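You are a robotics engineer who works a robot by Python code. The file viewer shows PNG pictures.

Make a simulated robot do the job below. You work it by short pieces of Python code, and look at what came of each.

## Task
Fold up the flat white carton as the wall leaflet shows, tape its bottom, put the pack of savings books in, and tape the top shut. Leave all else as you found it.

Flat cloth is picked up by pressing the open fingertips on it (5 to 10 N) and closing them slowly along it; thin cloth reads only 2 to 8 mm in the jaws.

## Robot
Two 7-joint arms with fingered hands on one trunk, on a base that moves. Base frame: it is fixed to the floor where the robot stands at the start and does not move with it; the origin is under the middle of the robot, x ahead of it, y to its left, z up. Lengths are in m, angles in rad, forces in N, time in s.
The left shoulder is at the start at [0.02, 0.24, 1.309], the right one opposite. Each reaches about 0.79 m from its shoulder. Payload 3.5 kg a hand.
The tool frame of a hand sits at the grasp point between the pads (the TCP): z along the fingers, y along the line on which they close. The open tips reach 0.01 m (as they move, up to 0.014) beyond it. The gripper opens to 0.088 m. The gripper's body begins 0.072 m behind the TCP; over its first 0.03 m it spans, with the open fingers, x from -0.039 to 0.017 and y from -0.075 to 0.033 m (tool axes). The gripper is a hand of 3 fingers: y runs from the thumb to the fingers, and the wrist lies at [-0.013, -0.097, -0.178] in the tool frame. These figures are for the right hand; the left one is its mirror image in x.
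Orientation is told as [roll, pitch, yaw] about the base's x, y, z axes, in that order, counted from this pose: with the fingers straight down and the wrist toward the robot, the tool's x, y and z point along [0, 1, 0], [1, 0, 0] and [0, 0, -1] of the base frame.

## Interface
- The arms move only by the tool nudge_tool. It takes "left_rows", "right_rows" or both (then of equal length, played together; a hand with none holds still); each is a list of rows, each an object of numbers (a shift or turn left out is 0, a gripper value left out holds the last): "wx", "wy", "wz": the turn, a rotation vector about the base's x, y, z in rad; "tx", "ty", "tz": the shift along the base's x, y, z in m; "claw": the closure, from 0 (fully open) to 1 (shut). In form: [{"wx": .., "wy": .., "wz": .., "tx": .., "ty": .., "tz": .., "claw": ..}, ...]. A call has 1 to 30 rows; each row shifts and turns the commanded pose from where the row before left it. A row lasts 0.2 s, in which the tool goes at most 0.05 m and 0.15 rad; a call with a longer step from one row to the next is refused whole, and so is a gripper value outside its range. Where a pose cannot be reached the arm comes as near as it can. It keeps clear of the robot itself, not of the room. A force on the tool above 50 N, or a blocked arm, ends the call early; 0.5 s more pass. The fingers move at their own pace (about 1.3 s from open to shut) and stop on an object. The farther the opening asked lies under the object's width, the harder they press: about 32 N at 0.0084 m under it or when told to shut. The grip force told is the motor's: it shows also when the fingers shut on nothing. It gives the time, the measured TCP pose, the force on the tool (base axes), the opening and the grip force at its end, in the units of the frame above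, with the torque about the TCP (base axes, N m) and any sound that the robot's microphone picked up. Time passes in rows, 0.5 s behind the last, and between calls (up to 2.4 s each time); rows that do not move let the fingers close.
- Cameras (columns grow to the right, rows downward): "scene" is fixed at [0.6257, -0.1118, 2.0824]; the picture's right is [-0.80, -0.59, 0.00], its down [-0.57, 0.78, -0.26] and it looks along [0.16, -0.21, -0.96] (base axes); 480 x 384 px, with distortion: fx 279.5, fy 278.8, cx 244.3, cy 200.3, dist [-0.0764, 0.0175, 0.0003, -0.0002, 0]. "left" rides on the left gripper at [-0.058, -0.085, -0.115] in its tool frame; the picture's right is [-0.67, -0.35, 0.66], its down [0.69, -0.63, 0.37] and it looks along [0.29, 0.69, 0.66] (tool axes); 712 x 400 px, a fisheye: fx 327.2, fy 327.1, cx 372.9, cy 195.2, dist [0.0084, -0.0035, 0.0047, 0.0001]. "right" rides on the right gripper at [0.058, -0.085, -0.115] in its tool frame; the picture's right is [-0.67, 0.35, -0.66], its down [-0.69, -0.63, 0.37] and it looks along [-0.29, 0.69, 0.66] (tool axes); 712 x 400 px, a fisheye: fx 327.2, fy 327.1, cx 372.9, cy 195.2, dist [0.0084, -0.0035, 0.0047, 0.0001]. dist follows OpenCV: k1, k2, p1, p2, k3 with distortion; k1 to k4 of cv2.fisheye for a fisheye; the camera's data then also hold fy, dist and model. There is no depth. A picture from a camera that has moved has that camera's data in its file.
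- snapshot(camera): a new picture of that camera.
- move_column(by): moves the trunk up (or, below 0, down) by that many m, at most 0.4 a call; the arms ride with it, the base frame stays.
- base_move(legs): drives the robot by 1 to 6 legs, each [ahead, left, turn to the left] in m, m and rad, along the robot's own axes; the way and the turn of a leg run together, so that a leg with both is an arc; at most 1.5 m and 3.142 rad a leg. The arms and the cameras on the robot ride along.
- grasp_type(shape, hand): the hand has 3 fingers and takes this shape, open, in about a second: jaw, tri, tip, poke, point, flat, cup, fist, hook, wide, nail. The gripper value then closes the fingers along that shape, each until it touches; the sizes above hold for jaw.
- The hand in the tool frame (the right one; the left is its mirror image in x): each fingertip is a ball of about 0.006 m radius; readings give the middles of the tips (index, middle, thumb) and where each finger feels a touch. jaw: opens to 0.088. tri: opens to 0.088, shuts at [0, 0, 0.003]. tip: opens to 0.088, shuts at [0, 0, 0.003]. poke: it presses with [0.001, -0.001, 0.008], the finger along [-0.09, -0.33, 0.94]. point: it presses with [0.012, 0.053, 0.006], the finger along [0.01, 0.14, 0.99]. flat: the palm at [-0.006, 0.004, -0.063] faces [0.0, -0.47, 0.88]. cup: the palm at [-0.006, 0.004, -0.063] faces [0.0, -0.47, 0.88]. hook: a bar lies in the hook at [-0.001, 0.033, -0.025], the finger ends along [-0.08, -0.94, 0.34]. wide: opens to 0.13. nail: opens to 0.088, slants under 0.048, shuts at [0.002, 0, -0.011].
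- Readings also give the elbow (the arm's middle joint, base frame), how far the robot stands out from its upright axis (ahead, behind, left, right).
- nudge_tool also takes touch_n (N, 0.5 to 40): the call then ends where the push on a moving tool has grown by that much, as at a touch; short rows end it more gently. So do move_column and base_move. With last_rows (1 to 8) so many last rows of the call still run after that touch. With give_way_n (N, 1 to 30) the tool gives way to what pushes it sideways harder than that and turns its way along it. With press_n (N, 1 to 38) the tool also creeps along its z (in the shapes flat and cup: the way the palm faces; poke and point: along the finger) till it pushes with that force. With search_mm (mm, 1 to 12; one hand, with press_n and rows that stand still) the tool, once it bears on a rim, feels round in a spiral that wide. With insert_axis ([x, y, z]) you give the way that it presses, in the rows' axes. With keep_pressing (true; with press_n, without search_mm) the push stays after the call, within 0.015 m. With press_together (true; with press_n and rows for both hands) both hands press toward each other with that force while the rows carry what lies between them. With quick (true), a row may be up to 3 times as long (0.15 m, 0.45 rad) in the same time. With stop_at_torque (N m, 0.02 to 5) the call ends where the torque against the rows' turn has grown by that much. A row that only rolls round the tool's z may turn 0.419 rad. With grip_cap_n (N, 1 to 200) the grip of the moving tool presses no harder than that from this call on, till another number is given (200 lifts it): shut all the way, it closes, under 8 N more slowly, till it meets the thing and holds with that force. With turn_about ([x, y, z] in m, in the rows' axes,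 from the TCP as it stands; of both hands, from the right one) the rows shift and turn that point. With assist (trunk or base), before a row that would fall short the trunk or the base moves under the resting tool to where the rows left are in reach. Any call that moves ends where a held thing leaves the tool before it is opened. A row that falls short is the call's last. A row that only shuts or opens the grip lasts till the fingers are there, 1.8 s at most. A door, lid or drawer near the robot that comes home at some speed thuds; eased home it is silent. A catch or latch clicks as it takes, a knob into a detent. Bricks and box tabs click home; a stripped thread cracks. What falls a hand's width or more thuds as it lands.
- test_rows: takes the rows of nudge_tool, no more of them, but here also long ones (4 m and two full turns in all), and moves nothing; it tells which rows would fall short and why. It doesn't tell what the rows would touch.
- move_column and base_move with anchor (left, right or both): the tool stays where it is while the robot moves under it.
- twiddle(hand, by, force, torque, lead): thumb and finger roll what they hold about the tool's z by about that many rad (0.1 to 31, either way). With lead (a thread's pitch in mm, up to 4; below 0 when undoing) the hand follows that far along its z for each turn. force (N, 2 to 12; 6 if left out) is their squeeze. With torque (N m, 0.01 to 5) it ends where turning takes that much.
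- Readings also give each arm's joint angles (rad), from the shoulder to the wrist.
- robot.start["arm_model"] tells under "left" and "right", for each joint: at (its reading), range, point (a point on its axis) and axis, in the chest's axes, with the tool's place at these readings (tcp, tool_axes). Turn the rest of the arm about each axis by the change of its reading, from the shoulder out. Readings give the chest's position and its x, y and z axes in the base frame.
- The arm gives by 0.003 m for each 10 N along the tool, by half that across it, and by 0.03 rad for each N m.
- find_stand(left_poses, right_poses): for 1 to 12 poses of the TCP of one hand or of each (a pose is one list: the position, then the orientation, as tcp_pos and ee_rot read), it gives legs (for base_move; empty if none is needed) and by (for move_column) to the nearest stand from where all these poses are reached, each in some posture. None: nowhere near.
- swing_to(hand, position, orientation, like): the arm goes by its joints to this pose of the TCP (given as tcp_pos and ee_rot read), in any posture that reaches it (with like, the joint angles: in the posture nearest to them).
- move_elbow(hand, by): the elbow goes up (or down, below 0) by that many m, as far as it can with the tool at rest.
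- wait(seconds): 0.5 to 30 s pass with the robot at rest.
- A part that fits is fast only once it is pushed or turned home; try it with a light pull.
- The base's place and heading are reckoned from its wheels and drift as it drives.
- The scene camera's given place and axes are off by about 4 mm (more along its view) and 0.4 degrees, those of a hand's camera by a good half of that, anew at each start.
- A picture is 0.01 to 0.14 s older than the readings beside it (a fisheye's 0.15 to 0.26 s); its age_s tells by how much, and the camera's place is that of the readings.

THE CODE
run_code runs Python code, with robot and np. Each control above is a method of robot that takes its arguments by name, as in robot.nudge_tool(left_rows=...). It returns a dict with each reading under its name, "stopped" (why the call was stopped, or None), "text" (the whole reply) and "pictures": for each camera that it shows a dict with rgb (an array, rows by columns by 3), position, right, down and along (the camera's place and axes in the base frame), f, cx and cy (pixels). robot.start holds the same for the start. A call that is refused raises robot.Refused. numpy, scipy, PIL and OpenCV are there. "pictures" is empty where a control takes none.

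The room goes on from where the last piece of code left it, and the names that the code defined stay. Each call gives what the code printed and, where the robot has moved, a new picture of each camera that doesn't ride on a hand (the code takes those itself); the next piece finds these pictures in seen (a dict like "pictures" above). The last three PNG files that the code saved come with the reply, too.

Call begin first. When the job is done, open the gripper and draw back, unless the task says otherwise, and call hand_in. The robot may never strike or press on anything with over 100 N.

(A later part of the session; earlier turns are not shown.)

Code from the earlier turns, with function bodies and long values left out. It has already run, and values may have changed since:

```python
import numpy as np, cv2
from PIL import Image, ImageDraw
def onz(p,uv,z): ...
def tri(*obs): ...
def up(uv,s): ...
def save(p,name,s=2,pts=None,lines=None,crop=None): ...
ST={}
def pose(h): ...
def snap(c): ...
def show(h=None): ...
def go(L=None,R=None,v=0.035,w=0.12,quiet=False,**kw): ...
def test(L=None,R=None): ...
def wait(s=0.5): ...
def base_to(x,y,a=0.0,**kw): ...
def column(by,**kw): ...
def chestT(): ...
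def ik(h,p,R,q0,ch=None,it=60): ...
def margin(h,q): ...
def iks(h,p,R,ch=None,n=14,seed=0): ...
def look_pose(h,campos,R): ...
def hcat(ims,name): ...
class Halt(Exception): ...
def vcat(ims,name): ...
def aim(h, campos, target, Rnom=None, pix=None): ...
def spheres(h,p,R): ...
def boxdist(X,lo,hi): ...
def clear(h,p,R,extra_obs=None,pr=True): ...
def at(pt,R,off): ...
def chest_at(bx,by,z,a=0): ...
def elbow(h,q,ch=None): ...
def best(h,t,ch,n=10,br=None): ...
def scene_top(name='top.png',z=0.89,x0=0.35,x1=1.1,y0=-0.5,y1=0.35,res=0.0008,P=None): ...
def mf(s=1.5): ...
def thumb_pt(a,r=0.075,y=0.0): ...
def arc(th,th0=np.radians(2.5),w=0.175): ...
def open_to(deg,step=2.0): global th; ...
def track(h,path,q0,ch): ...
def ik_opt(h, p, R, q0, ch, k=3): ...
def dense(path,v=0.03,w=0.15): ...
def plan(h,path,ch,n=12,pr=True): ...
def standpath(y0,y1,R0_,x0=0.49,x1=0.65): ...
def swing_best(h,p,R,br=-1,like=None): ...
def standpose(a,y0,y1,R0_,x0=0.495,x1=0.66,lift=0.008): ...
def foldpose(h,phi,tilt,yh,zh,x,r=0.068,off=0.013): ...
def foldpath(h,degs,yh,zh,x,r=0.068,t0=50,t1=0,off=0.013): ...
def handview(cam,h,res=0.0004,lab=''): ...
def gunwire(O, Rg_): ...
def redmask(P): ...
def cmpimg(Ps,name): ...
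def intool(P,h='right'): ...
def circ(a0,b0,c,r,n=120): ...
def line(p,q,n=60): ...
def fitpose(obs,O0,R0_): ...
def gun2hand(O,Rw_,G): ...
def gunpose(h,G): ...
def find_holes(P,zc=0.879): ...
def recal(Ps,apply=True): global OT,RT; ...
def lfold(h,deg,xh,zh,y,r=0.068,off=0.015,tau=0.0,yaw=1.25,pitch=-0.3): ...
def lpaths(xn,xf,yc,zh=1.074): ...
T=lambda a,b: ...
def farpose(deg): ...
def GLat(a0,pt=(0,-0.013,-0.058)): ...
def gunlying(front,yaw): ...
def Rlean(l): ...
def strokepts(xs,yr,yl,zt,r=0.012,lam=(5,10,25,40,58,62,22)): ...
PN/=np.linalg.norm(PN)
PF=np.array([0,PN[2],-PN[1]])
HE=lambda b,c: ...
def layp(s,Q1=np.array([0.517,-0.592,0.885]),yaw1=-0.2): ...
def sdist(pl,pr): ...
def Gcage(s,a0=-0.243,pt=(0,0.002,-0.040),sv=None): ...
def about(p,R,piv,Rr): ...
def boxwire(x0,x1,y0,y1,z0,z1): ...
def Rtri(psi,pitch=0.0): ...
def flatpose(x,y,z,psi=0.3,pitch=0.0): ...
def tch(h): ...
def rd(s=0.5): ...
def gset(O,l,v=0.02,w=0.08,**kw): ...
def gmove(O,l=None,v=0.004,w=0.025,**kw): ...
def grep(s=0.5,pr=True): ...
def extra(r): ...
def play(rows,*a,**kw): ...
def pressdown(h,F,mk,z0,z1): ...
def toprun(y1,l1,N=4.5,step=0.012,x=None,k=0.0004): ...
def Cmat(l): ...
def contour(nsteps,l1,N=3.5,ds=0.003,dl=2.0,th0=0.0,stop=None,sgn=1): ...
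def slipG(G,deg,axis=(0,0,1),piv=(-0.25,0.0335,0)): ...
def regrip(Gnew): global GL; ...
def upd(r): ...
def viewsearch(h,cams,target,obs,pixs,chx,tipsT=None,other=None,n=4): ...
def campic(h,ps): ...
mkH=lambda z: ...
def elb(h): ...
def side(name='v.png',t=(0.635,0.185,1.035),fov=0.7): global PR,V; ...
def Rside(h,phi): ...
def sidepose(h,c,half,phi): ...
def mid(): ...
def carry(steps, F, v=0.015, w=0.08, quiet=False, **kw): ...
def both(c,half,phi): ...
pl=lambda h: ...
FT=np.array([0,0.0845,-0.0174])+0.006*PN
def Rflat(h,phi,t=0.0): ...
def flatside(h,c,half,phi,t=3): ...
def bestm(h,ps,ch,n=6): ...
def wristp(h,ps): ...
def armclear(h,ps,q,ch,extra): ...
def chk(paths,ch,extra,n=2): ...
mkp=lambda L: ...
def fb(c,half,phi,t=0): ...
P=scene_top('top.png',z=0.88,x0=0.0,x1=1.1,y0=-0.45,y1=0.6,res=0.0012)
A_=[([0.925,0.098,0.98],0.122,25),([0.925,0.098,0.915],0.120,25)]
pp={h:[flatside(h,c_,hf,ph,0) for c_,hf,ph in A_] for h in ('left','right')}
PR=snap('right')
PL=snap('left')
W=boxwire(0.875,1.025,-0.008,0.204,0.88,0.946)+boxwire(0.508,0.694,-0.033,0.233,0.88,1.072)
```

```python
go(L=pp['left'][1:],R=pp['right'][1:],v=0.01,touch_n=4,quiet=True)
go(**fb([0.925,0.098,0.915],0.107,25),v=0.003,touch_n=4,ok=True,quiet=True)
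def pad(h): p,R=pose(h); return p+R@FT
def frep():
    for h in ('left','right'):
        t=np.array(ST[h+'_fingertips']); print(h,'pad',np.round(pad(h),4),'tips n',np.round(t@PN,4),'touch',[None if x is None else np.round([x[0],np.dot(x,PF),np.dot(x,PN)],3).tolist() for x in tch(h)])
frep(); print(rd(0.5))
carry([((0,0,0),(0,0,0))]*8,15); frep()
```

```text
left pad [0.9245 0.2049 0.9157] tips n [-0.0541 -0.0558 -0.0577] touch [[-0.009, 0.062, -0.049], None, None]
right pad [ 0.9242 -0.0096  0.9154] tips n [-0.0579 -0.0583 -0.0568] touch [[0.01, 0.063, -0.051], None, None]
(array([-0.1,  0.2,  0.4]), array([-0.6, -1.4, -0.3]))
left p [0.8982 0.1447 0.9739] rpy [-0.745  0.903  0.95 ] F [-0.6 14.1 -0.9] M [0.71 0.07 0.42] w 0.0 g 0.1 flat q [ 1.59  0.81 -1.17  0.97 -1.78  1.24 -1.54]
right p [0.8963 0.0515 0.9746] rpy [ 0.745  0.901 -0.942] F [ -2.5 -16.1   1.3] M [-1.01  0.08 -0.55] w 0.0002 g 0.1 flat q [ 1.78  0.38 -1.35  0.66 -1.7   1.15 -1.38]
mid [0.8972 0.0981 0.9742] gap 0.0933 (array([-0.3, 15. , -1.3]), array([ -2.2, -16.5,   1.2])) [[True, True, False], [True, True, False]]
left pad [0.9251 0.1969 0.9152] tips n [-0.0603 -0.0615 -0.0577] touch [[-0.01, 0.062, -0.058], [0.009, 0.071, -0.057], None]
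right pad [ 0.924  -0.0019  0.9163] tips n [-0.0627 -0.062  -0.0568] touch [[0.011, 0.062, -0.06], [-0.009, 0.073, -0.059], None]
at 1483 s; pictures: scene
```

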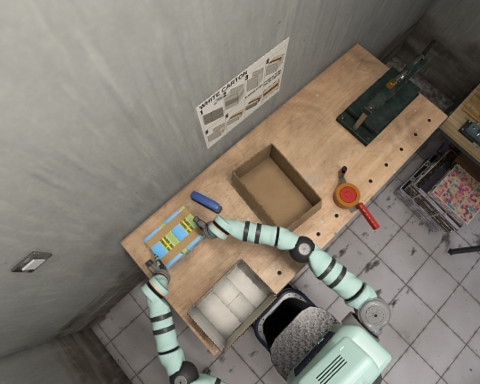

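```python
carry([((-0.045,0,0),(0,0,0))],16,v=0.006); frep()
carry([((-0.045,0,0),(0,0,0))],16,v=0.006); frep()
PR=snap('right'); PL=snap('left')
W=boxwire(0.785,0.935,-0.008,0.204,0.88,0.949)+boxwire(0.508,0.694,-0.033,0.233,0.88,1.072)
save(PR,'r.png',1.5,lines=W); save(PL,'l.png',1.5,lines=W); print(elb('left'),elb('right'))
```

```text
left p [0.8525 0.1506 0.9737] rpy [-0.743  0.896  0.953] F [ 0.8 17.4 -3.4] M [ 0.89 -0.    0.44] w 0.0803 g 0.1 flat q [ 1.53  0.98 -1.16  1.31 -1.84  1.2  -1.34]
right p [0.8527 0.0441 0.974 ] rpy [ 0.746  0.901 -0.945] F [  0.8 -18.3  -0.8] M [-0.93  0.01 -0.49] w 0.0804 g 0.0 flat q [ 1.76  0.6  -1.39  1.13 -1.82  1.09 -1.05]
mid [0.8526 0.0973 0.9738] gap 0.1065 (array([ 1.3, 18.1, -2.4]), array([  0.2, -17.6,  -1.9])) [[True, True, False], [True, True, False]]
left pad [0.879  0.2027 0.9153] tips n [-0.055  -0.0563 -0.0577] touch [[-0.01, 0.06, -0.052], [0.009, 0.071, -0.053], None]
right pad [ 0.8798 -0.0071  0.9157] tips n [-0.056  -0.0548 -0.0568] touch [[0.01, 0.06, -0.052], [-0.009, 0.07, -0.052], None]
left p [0.8064 0.1515 0.9735] rpy [-0.748  0.9    0.949] F [ 0.5 15.3 -0.6] M [ 0.83 -0.03  0.41] w 0.0002 g 0.1 flat q [ 1.48  1.1  -1.15  1.57 -1.89  1.18 -1.18]
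right p [0.8064 0.044  0.9737] rpy [ 0.751  0.899 -0.937] F [  2.  -14.8  -0.9] M [-0.84 -0.06 -0.37] w 0.0804 g 0.0 flat q [ 1.76  0.71 -1.41  1.41 -1.92  1.07 -0.83]
mid [0.8064 0.0978 0.9736] gap 0.1075 (array([ 0.8, 15.4, -0.3]), array([  1.8, -15.8,  -1. ])) [[True, True, False], [True, True, False]]
left pad [0.8332 0.2031 0.915 ] tips n [-0.0554 -0.0563 -0.0577] touch [[-0.011, 0.061, -0.053], [0.009, 0.071, -0.053], None]
right pad [ 0.834  -0.0074  0.9152] tips n [-0.0562 -0.0558 -0.0568] touch [[0.01, 0.061, -0.053], [-0.008, 0.071, -0.052], None]
[0.496 0.441 1.126] [ 0.552 -0.296  1.153]
at 1488 s; pictures: scene, r.png, l.png
```

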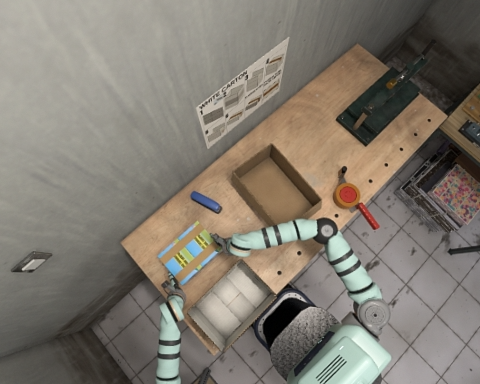

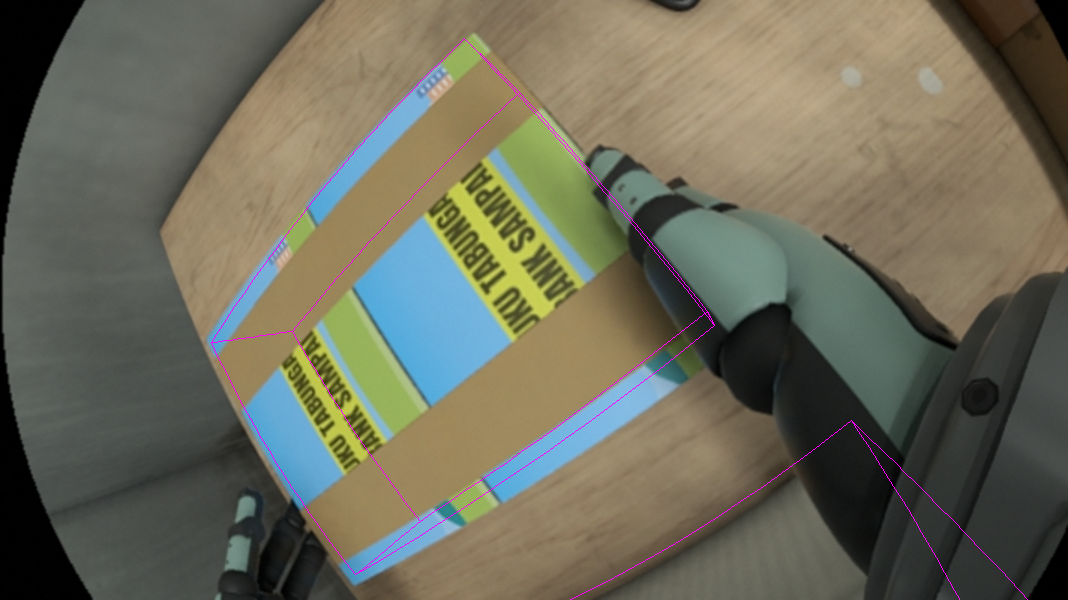

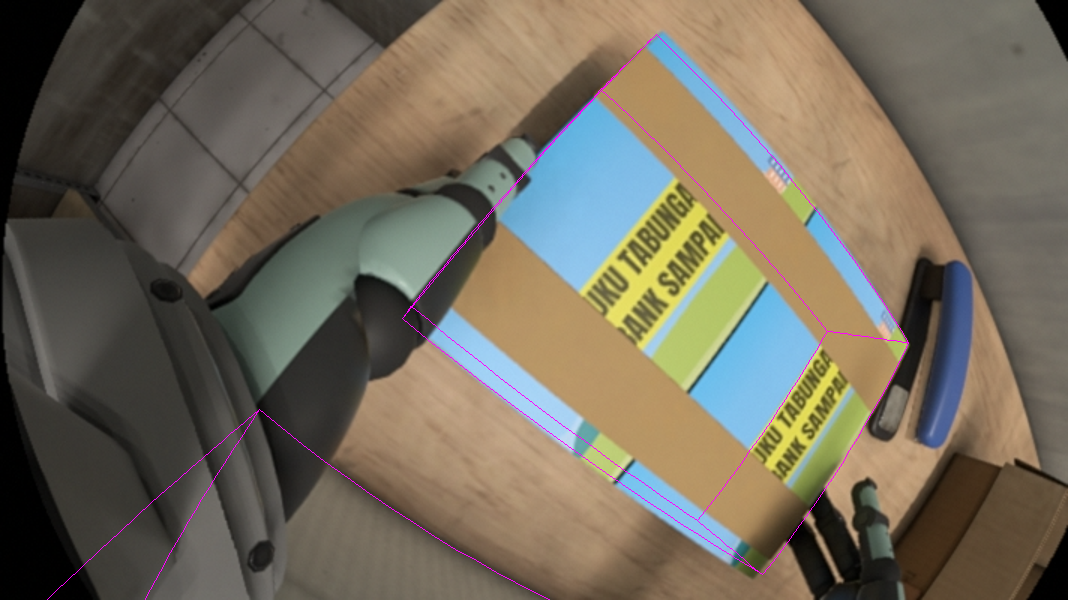

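```python
for k,(a,b) in {'FR':((472,33),(910,345)),'FL':((207,344),(663,32))}.items():
    print(k,tri((PR,up(a,1.5)),(PL,up(b,1.5))))
for z in (0.948,0.952):
    print(z,[np.round(onz(P_,up(uv,1.5),z)[:2],4).tolist() for P_,uv in ((PR,(472,33)),(PR,(207,344)),(PR,(355,585)),(PL,(663,32)),(PL,(910,345)),(PL,(754,579)))])
cpad=(pad('left')+pad('right'))/2
go(**fb(cpad,0.109,25),v=0.002,quiet=True); go(**fb(cpad,0.118,25),v=0.005,quiet=True)
go(**fb([0.857,0.098,0.920],0.118,10),v=0.01,w=0.06,touch_n=4,quiet=True)
go(**fb([0.857,0.098,0.920],0.107,10),v=0.003,touch_n=4,ok=True,quiet=True)
print(rd(1.0))
carry([((0,0,0),(0,0,0))]*8,20); frep()
```

```text
FR (array([ 0.9359, -0.0118,  0.9475]), array([0.0001, 0.0001]))
FL (array([0.9344, 0.2029, 0.9535]), array([0.0006, 0.0006]))
0.948 [[0.9354, -0.0118], [0.9379, 0.2095], [0.7804, 0.2112], [0.9395, 0.2028], [0.9356, -0.0113], [0.7808, -0.0057]]
0.952 [[0.9323, -0.0118], [0.9348, 0.2043], [0.7809, 0.206], [0.9363, 0.2029], [0.9325, -0.0062], [0.7813, -0.0008]]
(array([-0.2, -0.1, -0.1]), array([-0.3, -0.5, -0.3]))
left p [0.8464 0.1434 0.9841] rpy [-0.343  1.016  1.282] F [ 0.5 19.7 -1.6] M [1.11 0.01 0.24] w 0.0 g 0.0 flat q [ 1.65  0.87 -1.23  1.06 -1.71  1.51 -1.53]
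right p [0.8479 0.0523 0.9832] rpy [ 0.341  1.019 -1.29 ] F [ -0.7 -22.4  -2. ] M [-1.28  0.05 -0.3 ] w 0.0001 g 0.1 flat q [ 1.83  0.45 -1.39  0.77 -1.61  1.4  -1.34]
mid [0.8471 0.0979 0.9836] gap 0.0912 (array([-0.7, 21.6, -2.1]), array([ -0.6, -23.3,  -3. ])) [[True, True, False], [True, True, False]]
left pad [0.8575 0.1988 0.9218] tips n [-0.0613 -0.0618 -0.0577] touch [[-0.01, 0.062, -0.058], [0.009, 0.072, -0.059], None]
right pad [ 0.8591 -0.0006  0.9199] tips n [-0.0612 -0.0607 -0.0568] touch [[0.01, 0.062, -0.058], [-0.009, 0.072, -0.058], None]
at 1498 s; pictures: scene
```

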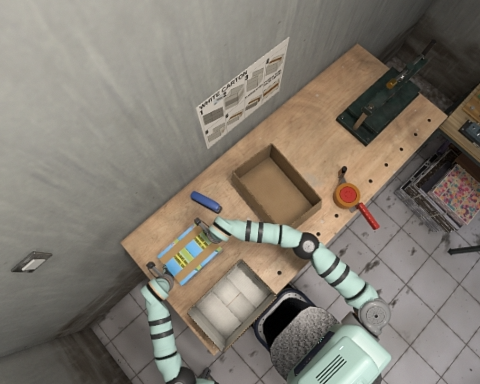

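```python
P0R=snap('right'); P0L=snap('left')
carry([((0,0,0.012),(0,0,0))],20,v=0.003); frep()
P1R=snap('right'); P1L=snap('left')
carry([((-0.06,0,0),(0,0,0))],20,v=0.005); frep()
wait(4); print(rd(1.0))
P2R=snap('right'); P2L=snap('left')
m=(pad('left')+pad('right'))/2; d=m-np.array([0.858,0.099,0.921])
W=boxwire(0.781+d[0],0.935+d[0],-0.011+d[1],0.204+d[1],0.88+d[2],0.951+d[2])
save(P2R,'r.png',1.5,lines=W); save(P2L,'l.png',1.5,lines=W)
hcat([Image.fromarray(p['rgb'][:,100:500]) for p in (P0R,P1R,P2R)],'c.png')
```

```text
left p [0.8474 0.1522 0.9957] rpy [-0.334  1.004  1.295] F [-0.3 26.4 -5.5] M [1.34 0.08 0.28] w 0.0 g 0.0 flat q [ 1.67  0.89 -1.24  1.05 -1.72  1.54 -1.54]
right p [0.8492 0.048  0.9953] rpy [ 0.334  1.014 -1.3  ] F [ -0.3 -26.2  -5.8] M [-1.33  0.05 -0.31] w 0.0803 g 0.0 flat q [ 1.85  0.47 -1.4   0.78 -1.61  1.42 -1.35]
mid [0.8483 0.1001 0.9955] gap 0.1042 (array([-0.1, 25.9, -4.8]), array([  0.6, -26.3,  -5.5])) [[True, True, False], [True, True, False]]
left pad [0.8582 0.2049 0.9328] tips n [-0.0553 -0.056  -0.0577] touch [[-0.01, 0.061, -0.052], [0.009, 0.071, -0.052], None]
right pad [ 0.8595 -0.0041  0.9321] tips n [-0.0574 -0.056  -0.0568] touch [[0.01, 0.061, -0.053], [-0.009, 0.071, -0.052], None]
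left p [0.7858 0.1507 0.996 ] rpy [-0.342  1.02   1.285] F [-0.3 17.3 -5.1] M [0.87 0.1  0.2 ] w 0.0002 g 0.1 flat q [ 1.59  1.08 -1.19  1.46 -1.73  1.47 -1.32]
right p [0.7858 0.0455 0.9944] rpy [ 0.335  1.027 -1.291] F [  0.6 -17.7  -5.2] M [-0.84  0.07 -0.23] w 0.0 g 0.2 flat q [ 1.82  0.68 -1.38  1.28 -1.68  1.32 -1.02]
mid [0.7858 0.0981 0.9952] gap 0.1052 (array([-0.3, 18.2, -4.8]), array([ -0.2, -18.2,  -4.9])) [[True, True, False], [True, True, False]]
left pad [0.7967 0.2024 0.9323] tips n [-0.0558 -0.0564 -0.0577] touch [[-0.01, 0.061, -0.052], [0.009, 0.071, -0.053], None]
right pad [ 0.7962 -0.0058  0.9304] tips n [-0.0574 -0.0557 -0.0568] touch [[0.01, 0.061, -0.053], [-0.01, 0.071, -0.053], None]
(array([-0.3, 17.7, -5.1]), array([  0. , -17.4,  -5.1]))
at 1508 s; pictures: scene, r.png, l.png, c.png
```

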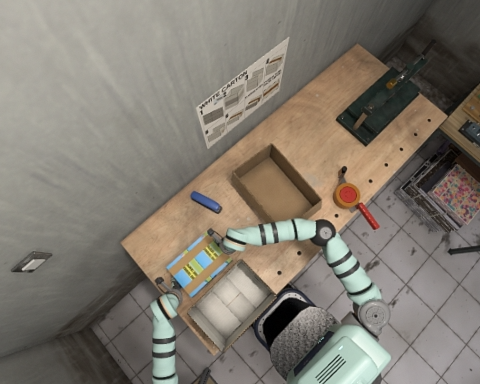

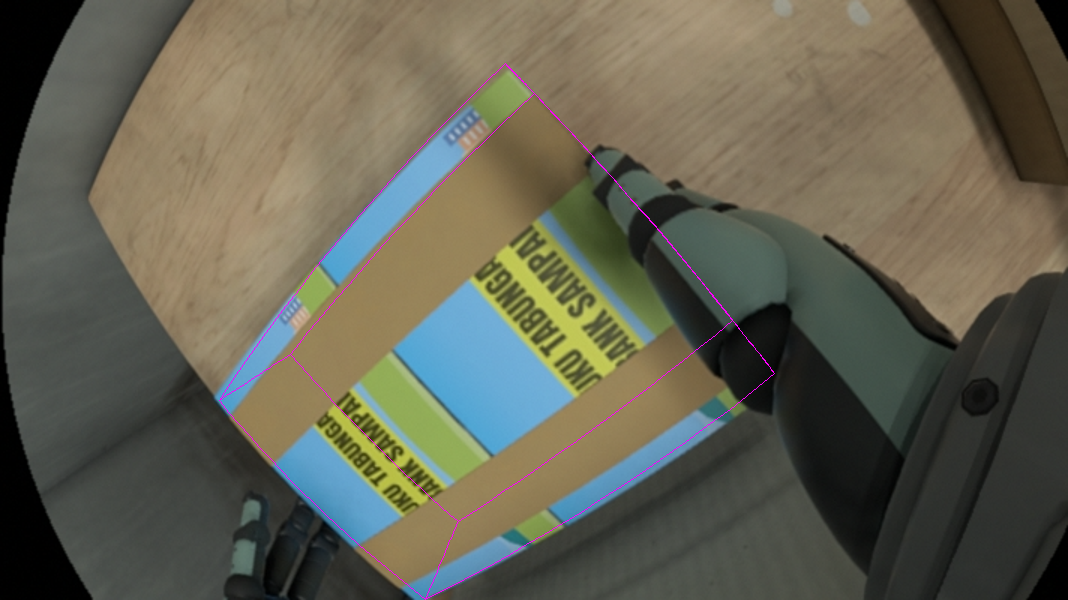

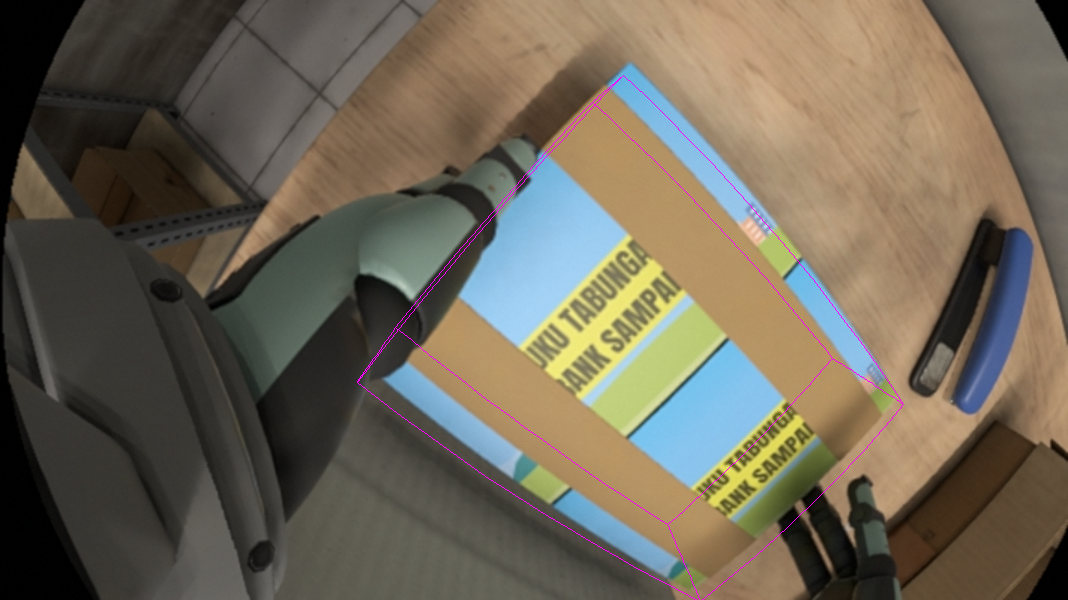

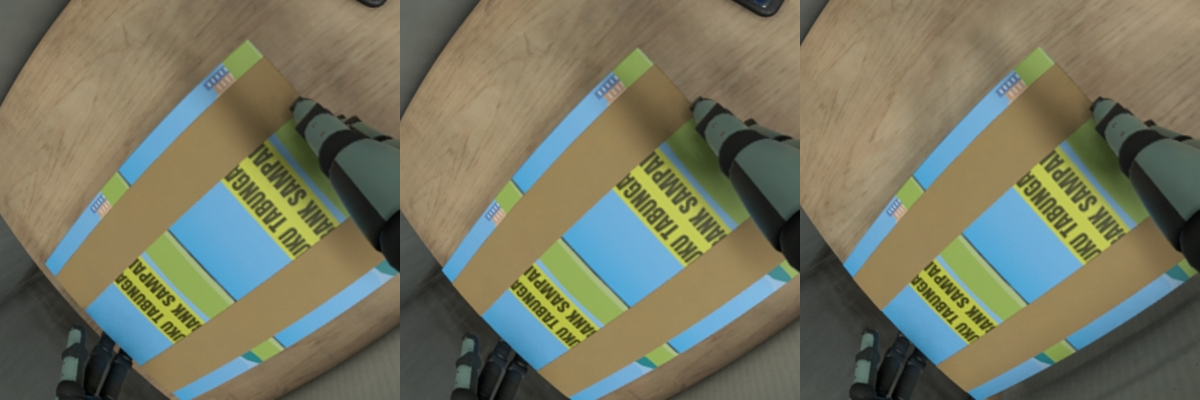

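```python
carry([((0,0,-0.007),(0,0,0))],18,v=0.003,quiet=True)
for k in range(6):
    f=rd(0.5); print(np.round(pad('left')[2],4),f)
    if f[0][2]+f[1][2]>-2: break
    carry([((0,0,-0.0015),(0,0,0))],18,quiet=True)
cpad=(pad('left')+pad('right'))/2; print(cpad)
go(**fb(cpad,0.109,10),v=0.002,quiet=True); go(**fb(cpad,0.120,10),v=0.005,quiet=True)
go(**fb(cpad+[0.005,0,0.06],0.120,10),v=0.015,quiet=True,touch_n=4)
column(0.18,touch_n=6); print(ST['stopped'])
show(); frep(); print(elb('left'),elb('right'))
```

```text
0.9254 (array([-0.6, 18.4, -5.2]), array([  0.2, -18.4,  -4.9]))
0.9234 (array([-0.3, 18.4, -5.2]), array([ -0.1, -18.3,  -4.8]))
0.922 (array([-0.4, 18.7, -4.8]), array([  0.1, -18.9,  -4.7]))
0.9221 (array([ 0.6, 17.5, -3.1]), array([ -0.4, -18.8,  -1.8]))
0.9214 (array([ 0.6, 17.6,  0. ]), array([ -0.3, -18.4,  -0.1]))
[0.7963 0.0984 0.9213]
chest [0.152  0.0145 1.2909] [-0.367, 0.088]
None
left p [0.7893 0.1668 1.2267] rpy [-0.364  1.059  1.242] F [-0.5 -0.   0.1] M [-0.01 -0.02  0.04] w 0.0001 g 0.1 flat q [ 1.59  0.89 -1.3   1.01 -1.58  1.59 -1.65]
right p [0.7915 0.0282 1.2282] rpy [ 0.361  1.051 -1.252] F [ 0.2  0.  -0.2] M [0.02 0.01 0.  ] w 0.0804 g 0.1 flat q [ 1.75  0.51 -1.42  0.82 -1.52  1.46 -1.4 ]
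left pad [0.8013 0.2154 1.161 ] tips n [-0.0559 -0.0519 -0.0577] touch [[-0.008, 0.06, -0.042], [0.01, 0.069, -0.043], None]
right pad [ 0.8033 -0.021   1.1629] tips n [-0.0564 -0.0552 -0.0568] touch [[0.009, 0.06, -0.044], None, None]
[0.476 0.378 1.363] [ 0.5   -0.236  1.372]
at 1532 s; pictures: scene
```

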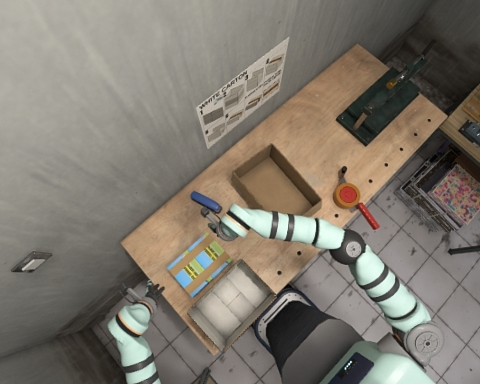

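```python
def midtip(h): return np.array([-0.0093 if h=='right' else 0.0093,0.089,-0.016])
def spread(h,al,xc=0.601,yc_=0.0997,r=0.068,off=0.010):
    s=-1 if h=='right' else 1; a=np.radians(al)
    pt=np.array([xc-0.005,yc_+s*0.132,0.980])+r*np.array([0,s*np.sin(a),np.cos(a)])+off*np.array([0,-s*np.cos(a),np.sin(a)])
    return at(pt,Rflat(h,10,np.interp(al,[0,65],[-5,-22])),midtip(h))
SP={}
for h in ('left','right'):
    p0=spread(h,-10); SP[h]=[(p0[0]+[0,0,0.08],p0[1]),p0]+[spread(h,a) for a in (0,15,30,45,55,65)]
chk(SP,None,{},2)
print(sdist(SP['left'][1],SP['right'][1]))
test(L=SP['left'],R=SP['right'])
go(L=SP['left'][:1],R=SP['right'][:1],v=0.02,touch_n=4)
wait(0.5)
PR=snap('right'); PL=snap('left')
W=boxwire(0.508,0.694,-0.033,0.233,0.88,1.072)
save(PR,'r.png',1.5,lines=W); save(PL,'l.png',1.5,lines=W); print(elb('left'),elb('right'))
```

```text
left 0.4 [ 0.99  1.06 -0.56  2.08 -2.21  1.94 -1.1 ] [ 1.45  1.29 -1.57  2.1  -2.08  1.32 -0.78] (0.065, 'shelf') (0.205, 'table', 'knuckle') [0.4  0.48 1.35]
left 0.4 [ 1.27  1.27 -0.98  2.09 -1.87  1.53 -0.94] [ 1.46  1.29 -1.58  2.1  -2.08  1.31 -0.78] (0.066, 'shelf') (0.205, 'table', 'knuckle') [0.4  0.48 1.35]
right 0.57 [ 1.39  0.67 -0.97  1.9  -2.24  1.76 -0.68] [ 1.67  0.74 -1.66  1.92 -2.05  1.33 -0.41] (0.245, 'brown') (0.148, 'brown', 'knuckle') [ 0.49 -0.31  1.36]
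right 0.57 [ 1.75  0.81 -1.42  1.91 -1.8   1.27 -0.49] [ 1.69  0.74 -1.69  1.92 -2.04  1.31 -0.4 ] (0.246, 'brown') (0.148, 'brown', 'knuckle') [ 0.49 -0.31  1.37]
(np.float64(0.146), 'thumbbase', 'thumbbase')
TEST 9 every row is in reach
left fingertips at the last pose, as now bent (base frame): [[0.683, 0.116, 1.03], [0.666, 0.119, 1.018], [0.697, 0.1, 1.07]]
right fingertips at the last pose, as now bent (base frame): [[0.595, -0.244, 1.03], [0.578, -0.244, 1.018], [0.616, -0.235, 1.069]]
   >> left joints allow a turn about the tool's z of: [4.887, -6.283] | right joints allow a turn about the tool's z of: [5.411, -1.047]
left p [0.5948 0.1484 1.1915] rpy [-0.316  0.97   1.31 ] F [0.7 0.4 0.2] M [ 0.03 -0.01 -0.02] w 0.0001 g 0.0 flat q [ 1.47  1.34 -1.22  2.1  -1.74  1.37 -0.9 ]
right p [0.5919 0.052  1.1929] rpy [ 0.317  0.972 -1.309] F [-0.  -0.3  0.6] M [0.02 0.   0.  ] w 0.0804 g 0.0 flat q [ 1.77  0.82 -1.43  1.92 -1.78  1.25 -0.47]
[0.388 0.484 1.37 ] [ 0.475 -0.325  1.399]
at 1542 s; pictures: scene, r.png, l.png
```

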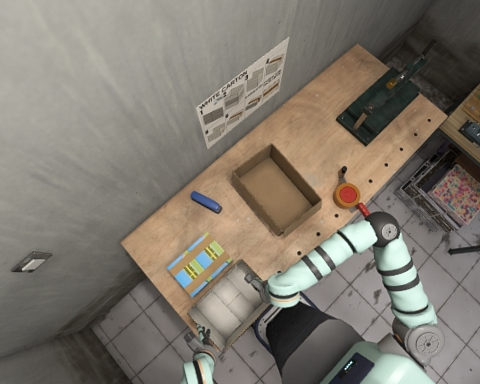

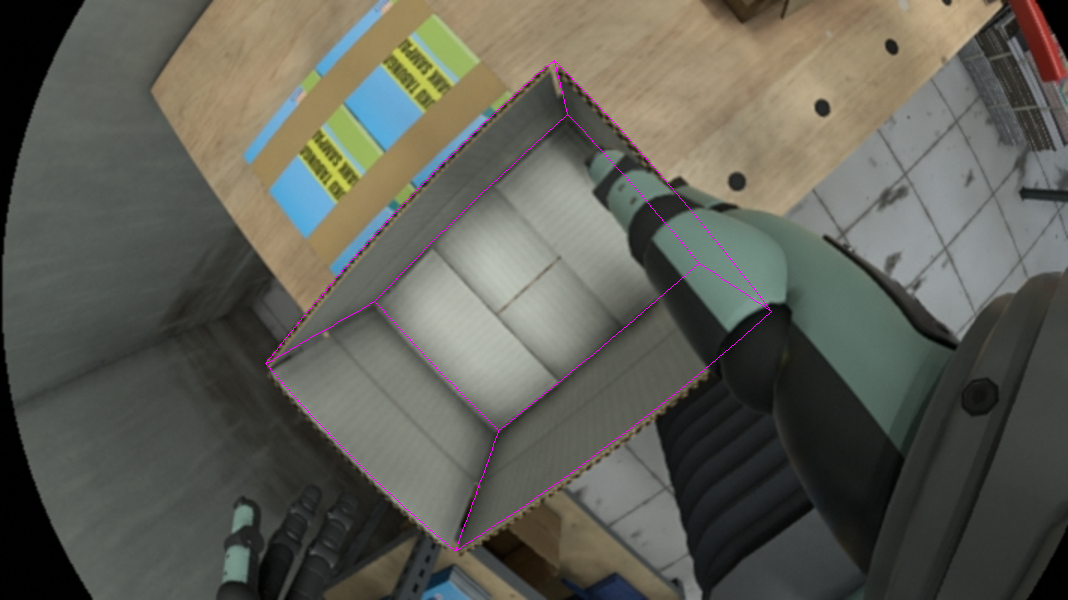

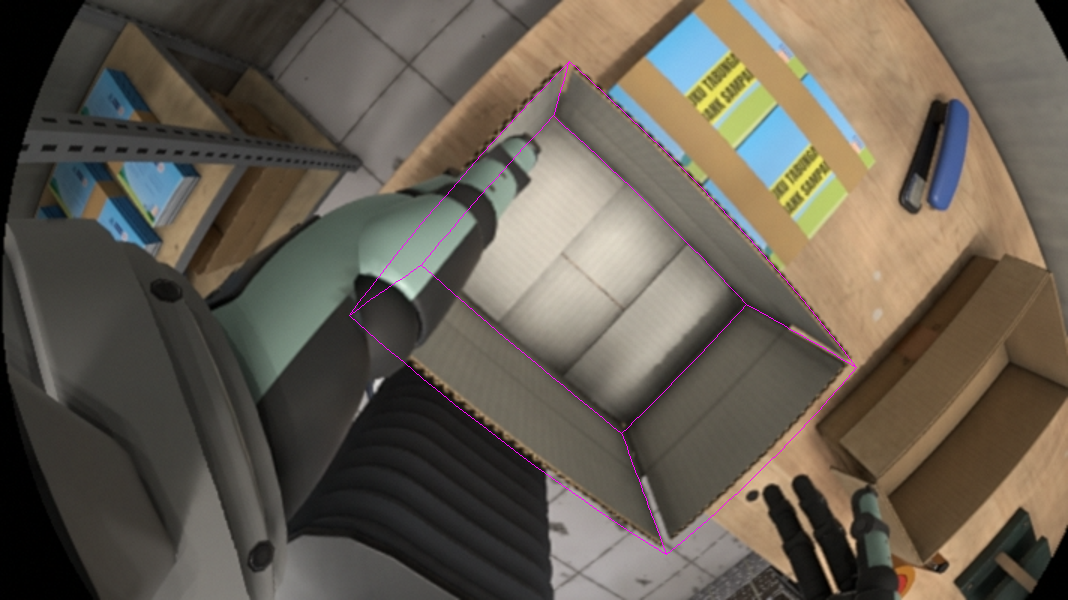

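```python
SP={}
for h in ('left','right'):
    p0=spread(h,-19); SP[h]=[(p0[0]+[0,0,0.08],p0[1]),p0]+[spread(h,a) for a in (0,15,30,45,55,65)]
go(L=SP['left'][:2],R=SP['right'][:2],v=0.012,touch_n=3,quiet=True)
go(L=SP['left'][2:5],R=SP['right'][2:5],v=0.005,touch_n=6,quiet=True); print(rd(0.5))
PR=snap('right'); save(PR,'r0.png',1.2)
go(L=SP['left'][5:],R=SP['right'][5:],v=0.005,touch_n=6,quiet=True); print(rd(1.0))
go(L=SP['left'][::-1][1:6],R=SP['right'][::-1][1:6],v=0.01,quiet=True)
go(**fb([0.601,0.0997,1.12],0.105,10),v=0.015,quiet=True)
wait(0.5)
PR=snap('right'); PL=snap('left')
save(PR,'r.png',1.5,lines=W); save(PL,'l.png',1.5,lines=W)
```

```text
(array([ 0.5, -4.7,  0.6]), array([0.5, 4.6, 0.6]))
(array([ 0.6, -1.1,  2.4]), array([0.8, 0.9, 2.7]))
at 1558 s; pictures: scene, r0.png, r.png, l.png
```

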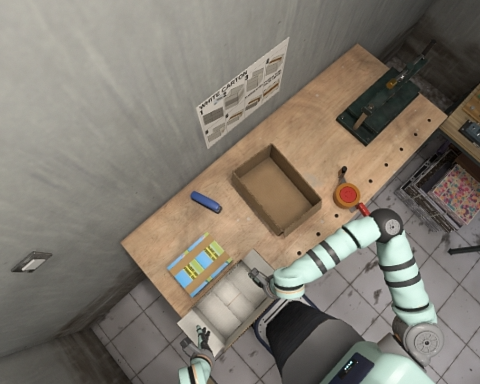

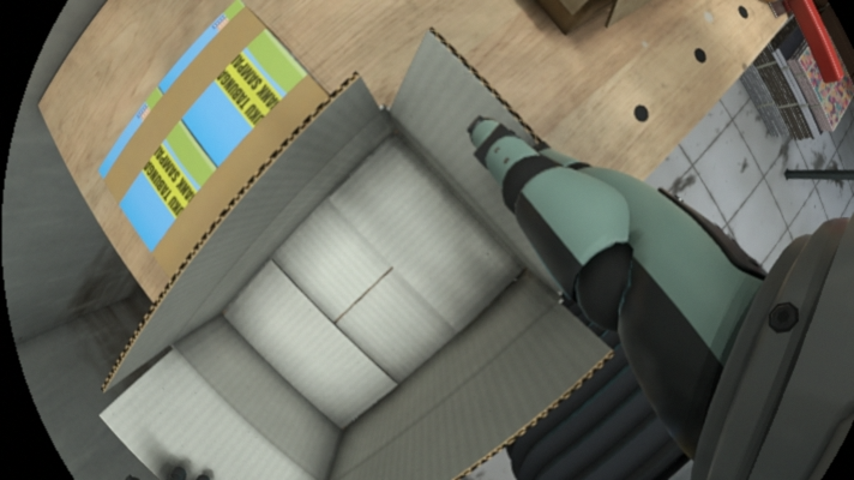

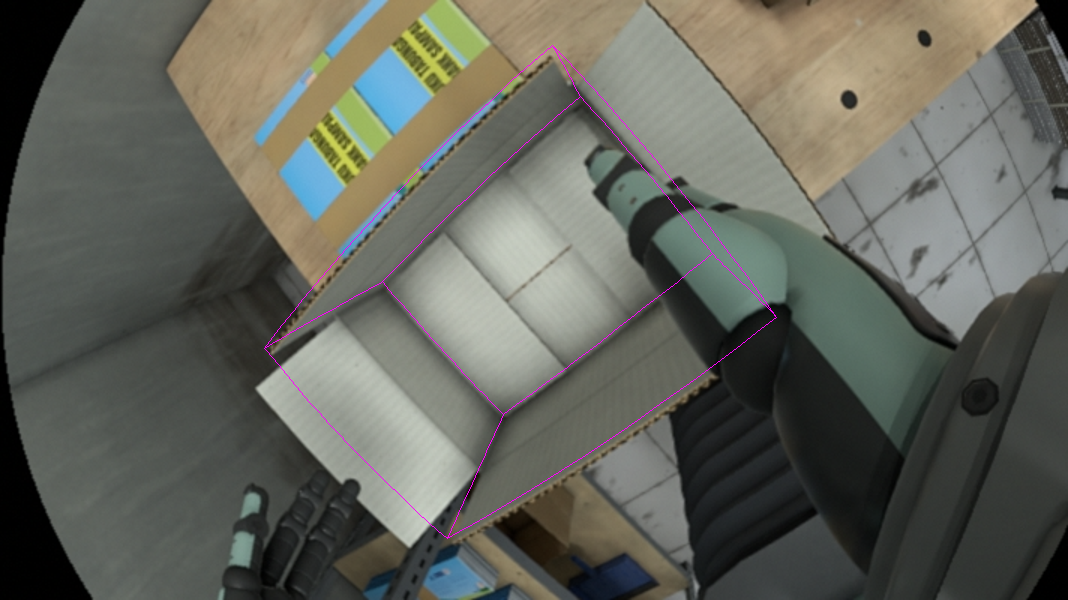

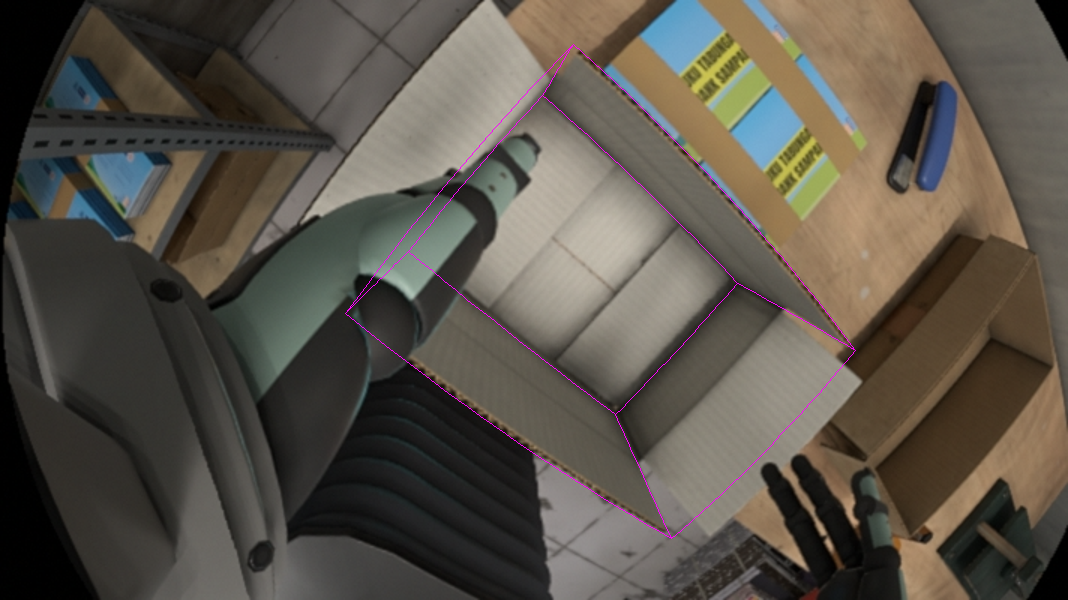

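```python
for k,(a,b) in {'FRtop':((553,53),(852,349)),'FLtop':((268,352),(575,48)),'Rtip':((648,2),(860,382)),'seamR':((570,245),(612,291)),'seamL':((508,300),(555,238))}.items():
    print(k,tri((PR,up(a,1.5)),(PL,up(b,1.5))))
print('Lcrease',[np.round(onz(PR,up(uv,1.5),0.980),4) for uv in ((340,318),(476,470))])
print('Rcrease',[np.round(onz(PL,up(uv,1.5),0.980),4) for uv in ((783,310),(640,461))])
print('near top',np.round(onz(PR,up((448,536),1.5),1.072),4),np.round(onz(PL,up((668,533),1.5),1.072),4))
G_=[([0.78,0.0984,1.13],0.120,10),([0.797,0.0984,1.0],0.120,10),([0.797,0.0984,0.920],0.118,10)]
pp={h:[flatside(h,c_,hf,ph,0) for c_,hf,ph in G_] for h in ('left','right')}
test(L=pp['left'],R=pp['right'])
go(L=pp['left'],R=pp['right'],v=0.015,touch_n=4)
wait(0.5)
PR=snap('right'); PL=snap('left')
W=boxwire(0.719,0.873,-0.009,0.205,0.88,0.951)
save(PR,'r.png',1.5,lines=W); save(PL,'l.png',1.5,lines=W)
```

```text
FRtop (array([ 0.692 , -0.0303,  1.0708]), array([0.0009, 0.0009]))
FLtop (array([0.6912, 0.2309, 1.0742]), array([0.0014, 0.0014]))
Rtip (array([ 0.6888, -0.0942,  1.0389]), array([0.0016, 0.0016]))
seamR (array([0.6001, 0.063 , 0.8796]), array([0.0022, 0.0022]))
seamL (array([0.6008, 0.1399, 0.8896]), array([0.0041, 0.0041]))
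Lcrease [array([0.6838, 0.2314, 0.98  ]), array([0.5087, 0.2361, 0.98  ])]
Rcrease [array([ 0.6912, -0.0269,  0.98  ]), array([ 0.5141, -0.0268,  0.98  ])]
near top [0.5097 0.2303 1.072 ] [ 0.5108 -0.026   1.072 ]
TEST 5 every row is in reach
left fingertips at the last pose, as now bent (base frame): [[0.855, 0.01, 0.926], [0.839, 0.015, 0.914], [0.872, 0.007, 0.968]]
right fingertips at the last pose, as now bent (base frame): [[0.795, -0.231, 0.926], [0.78, -0.228, 0.913], [0.813, -0.237, 0.967]]
   >> left joints allow a turn about the tool's z of: [1.047, -0.349] | right joints allow a turn about the tool's z of: [0.175, -2.094]
left p [0.7844 0.1673 0.9848] rpy [-0.359  1.057  1.253] F [ 0.4  0.1 -0.1] M [-0.05 -0.    0.  ] w 0.0001 g 0.0 flat q [ 1.19  0.71 -1.3   0.92 -1.58  1.16 -1.66]
right p [0.7845 0.0291 0.985 ] rpy [ 0.351  1.057 -1.262] F [-1.1  1.  -0.3] M [-0.02 -0.03 -0.02] w 0.0804 g 0.0 flat q [ 1.36  0.31 -1.44  0.69 -1.54  1.07 -1.43]
at 1575 s; pictures: scene, r.png, l.png
```

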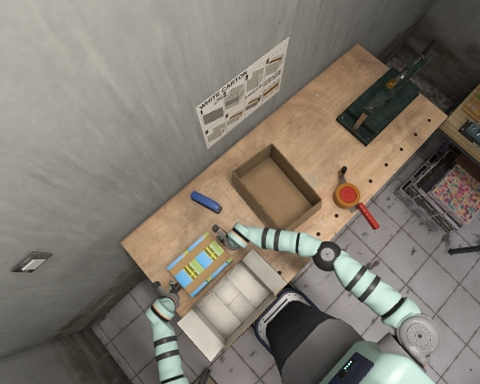

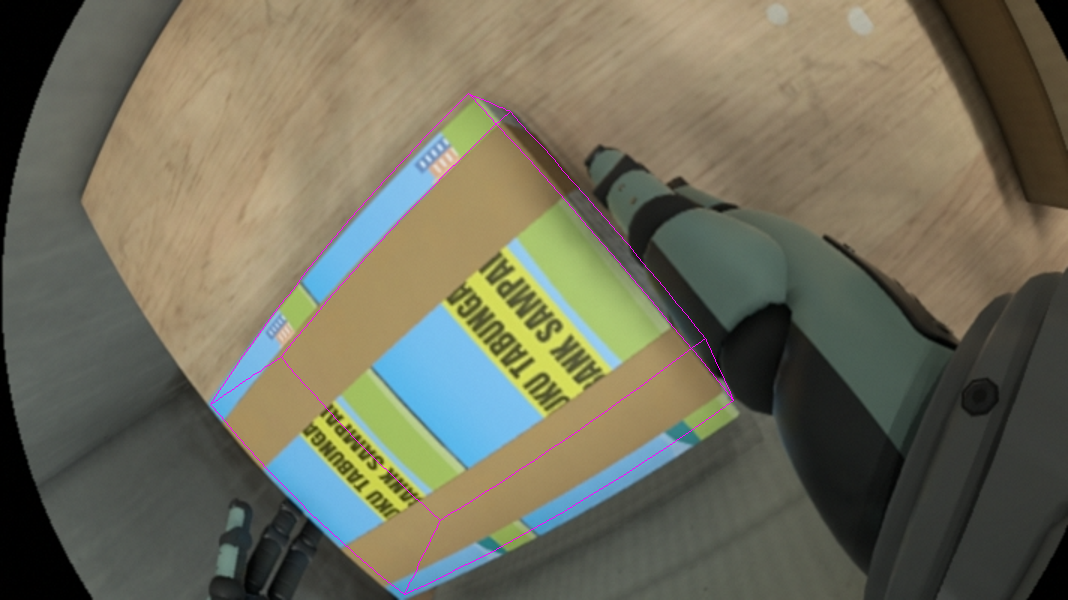

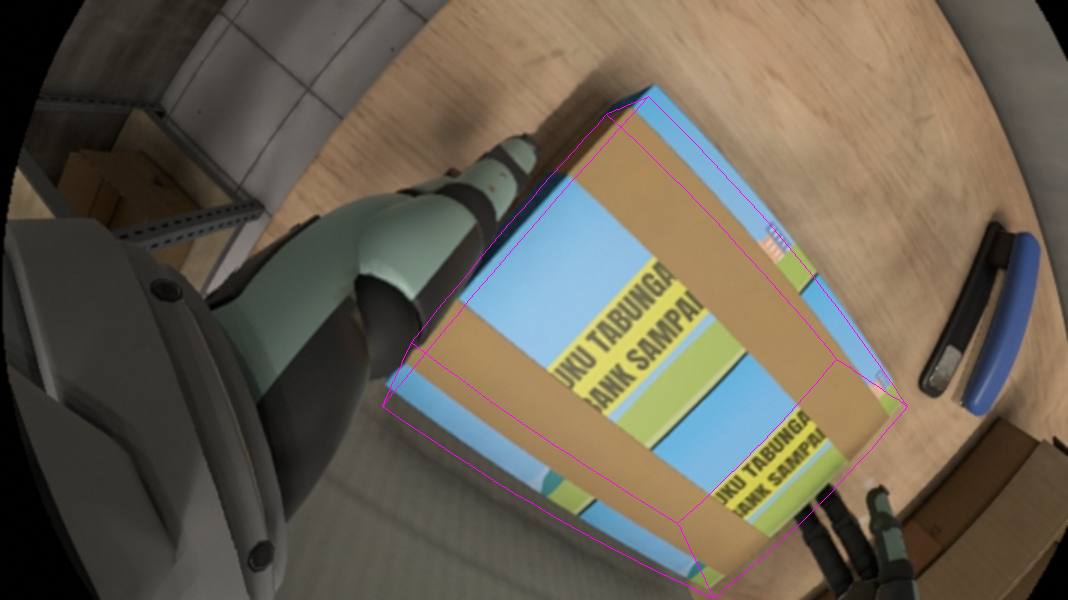

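```python
go(**fb([0.797,0.0984,0.9235],0.107,10,-1.5),v=0.003,touch_n=4,ok=True,quiet=True)
carry([((0,0,0),(0,0,0))]*8,20,quiet=True); wait(1.0); print(rd(0.5))
carry([((0,0,0.012),(0,0,0))],20,v=0.003); frep()
g0=(pad('left')+pad('right'))/2
P1R=snap('right')
```

```text
(array([-0.3, 24.7, -2.4]), array([ -1.8, -24.7,  -1.9]))
left p [0.7891 0.1508 0.9962] rpy [-0.317  0.989  1.31 ] F [-0.2 24.2 -5.4] M [1.14 0.05 0.33] w 0.0806 g 0.0 flat q [ 1.26  0.7  -1.35  0.97 -1.65  1.17 -1.52]
right p [0.7905 0.0471 0.9972] rpy [ 0.326  0.986 -1.307] F [  0.5 -24.5  -5. ] M [-1.13  0.04 -0.3 ] w 0.0807 g 0.1 flat q [ 1.42  0.26 -1.49  0.64 -1.58  1.1  -1.35]
mid [0.7898 0.099  0.9967] gap 0.1038 (array([-0.2, 23.2, -5.3]), array([  0.3, -23.3,  -4.8])) [[True, True, False], [True, True, False]]
left pad [0.7997 0.2042 0.9346] tips n [-0.0547 -0.0545 -0.0577] touch [[-0.01, 0.061, -0.051], [0.009, 0.07, -0.052], None]
right pad [ 0.8008 -0.0063  0.9354] tips n [-0.0551 -0.0538 -0.0568] touch [[0.008, 0.061, -0.052], [-0.01, 0.071, -0.05], None]
at 1582 s; pictures: scene
```

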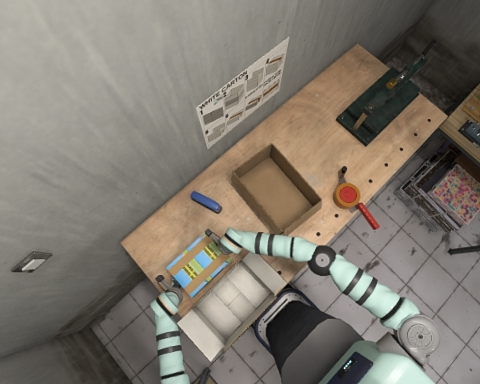

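```python
def pm(): return (pad('left')+pad('right'))/2
def pto(tg,F=20,v=0.012,**kw): carry([(np.array(tg)-pm(),(0,0,0))],F,v=v,**kw)
pto([0.793,0.099,1.142],quiet=True); print(pm(),rd(0.5),ST['stopped'])
assert pm()[2]>1.135 and not ST['stopped']
pto([0.602,0.1008,1.142]); frep()
wait(0.5)
PR=snap('right'); PL=snap('left')
m=pm(); d=m-np.array([0.7985,0.0984,0.9235])
W=boxwire(0.720+d[0],0.874+d[0],-0.009+d[1],0.205+d[1],0.88+d[2],0.951+d[2])+boxwire(0.508,0.692,-0.031,0.233,0.98,1.072)
save(PR,'r.png',1.5,lines=W); save(PL,'l.png',1.5,lines=W)
```

```text
[0.7916 0.0988 1.1418] (array([-0.3, 20.2, -5.2]), array([  0.3, -20.2,  -4.9])) None
left p [0.5895 0.1513 1.2044] rpy [-0.321  0.995  1.305] F [-0.7 20.6 -5.2] M [0.93 0.05 0.27] w 0.0805 g 0.0 flat q [ 1.49  1.37 -1.22  2.11 -1.68  1.36 -0.92]
right p [0.5888 0.0488 1.205 ] rpy [ 0.324  0.996 -1.308] F [  0.1 -20.1  -5.3] M [-0.93  0.07 -0.26] w 0.0809 g 0.1 flat q [ 1.8   0.85 -1.43  1.94 -1.74  1.23 -0.46]
mid [0.5892 0.1001 1.2047] gap 0.1025 (array([ 0.2, 20.4, -5.5]), array([  0.3, -20.7,  -5.3])) [[True, True, False], [True, True, False]]
left pad [0.5996 0.2043 1.142 ] tips n [-0.056  -0.056  -0.0577] touch [[-0.01, 0.061, -0.054], [0.009, 0.071, -0.053], None]
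right pad [ 0.5994 -0.0043  1.1425] tips n [-0.0565 -0.0566 -0.0568] touch [[0.01, 0.061, -0.054], [-0.009, 0.071, -0.052], None]
at 1592 s; pictures: scene, r.png, l.png
```

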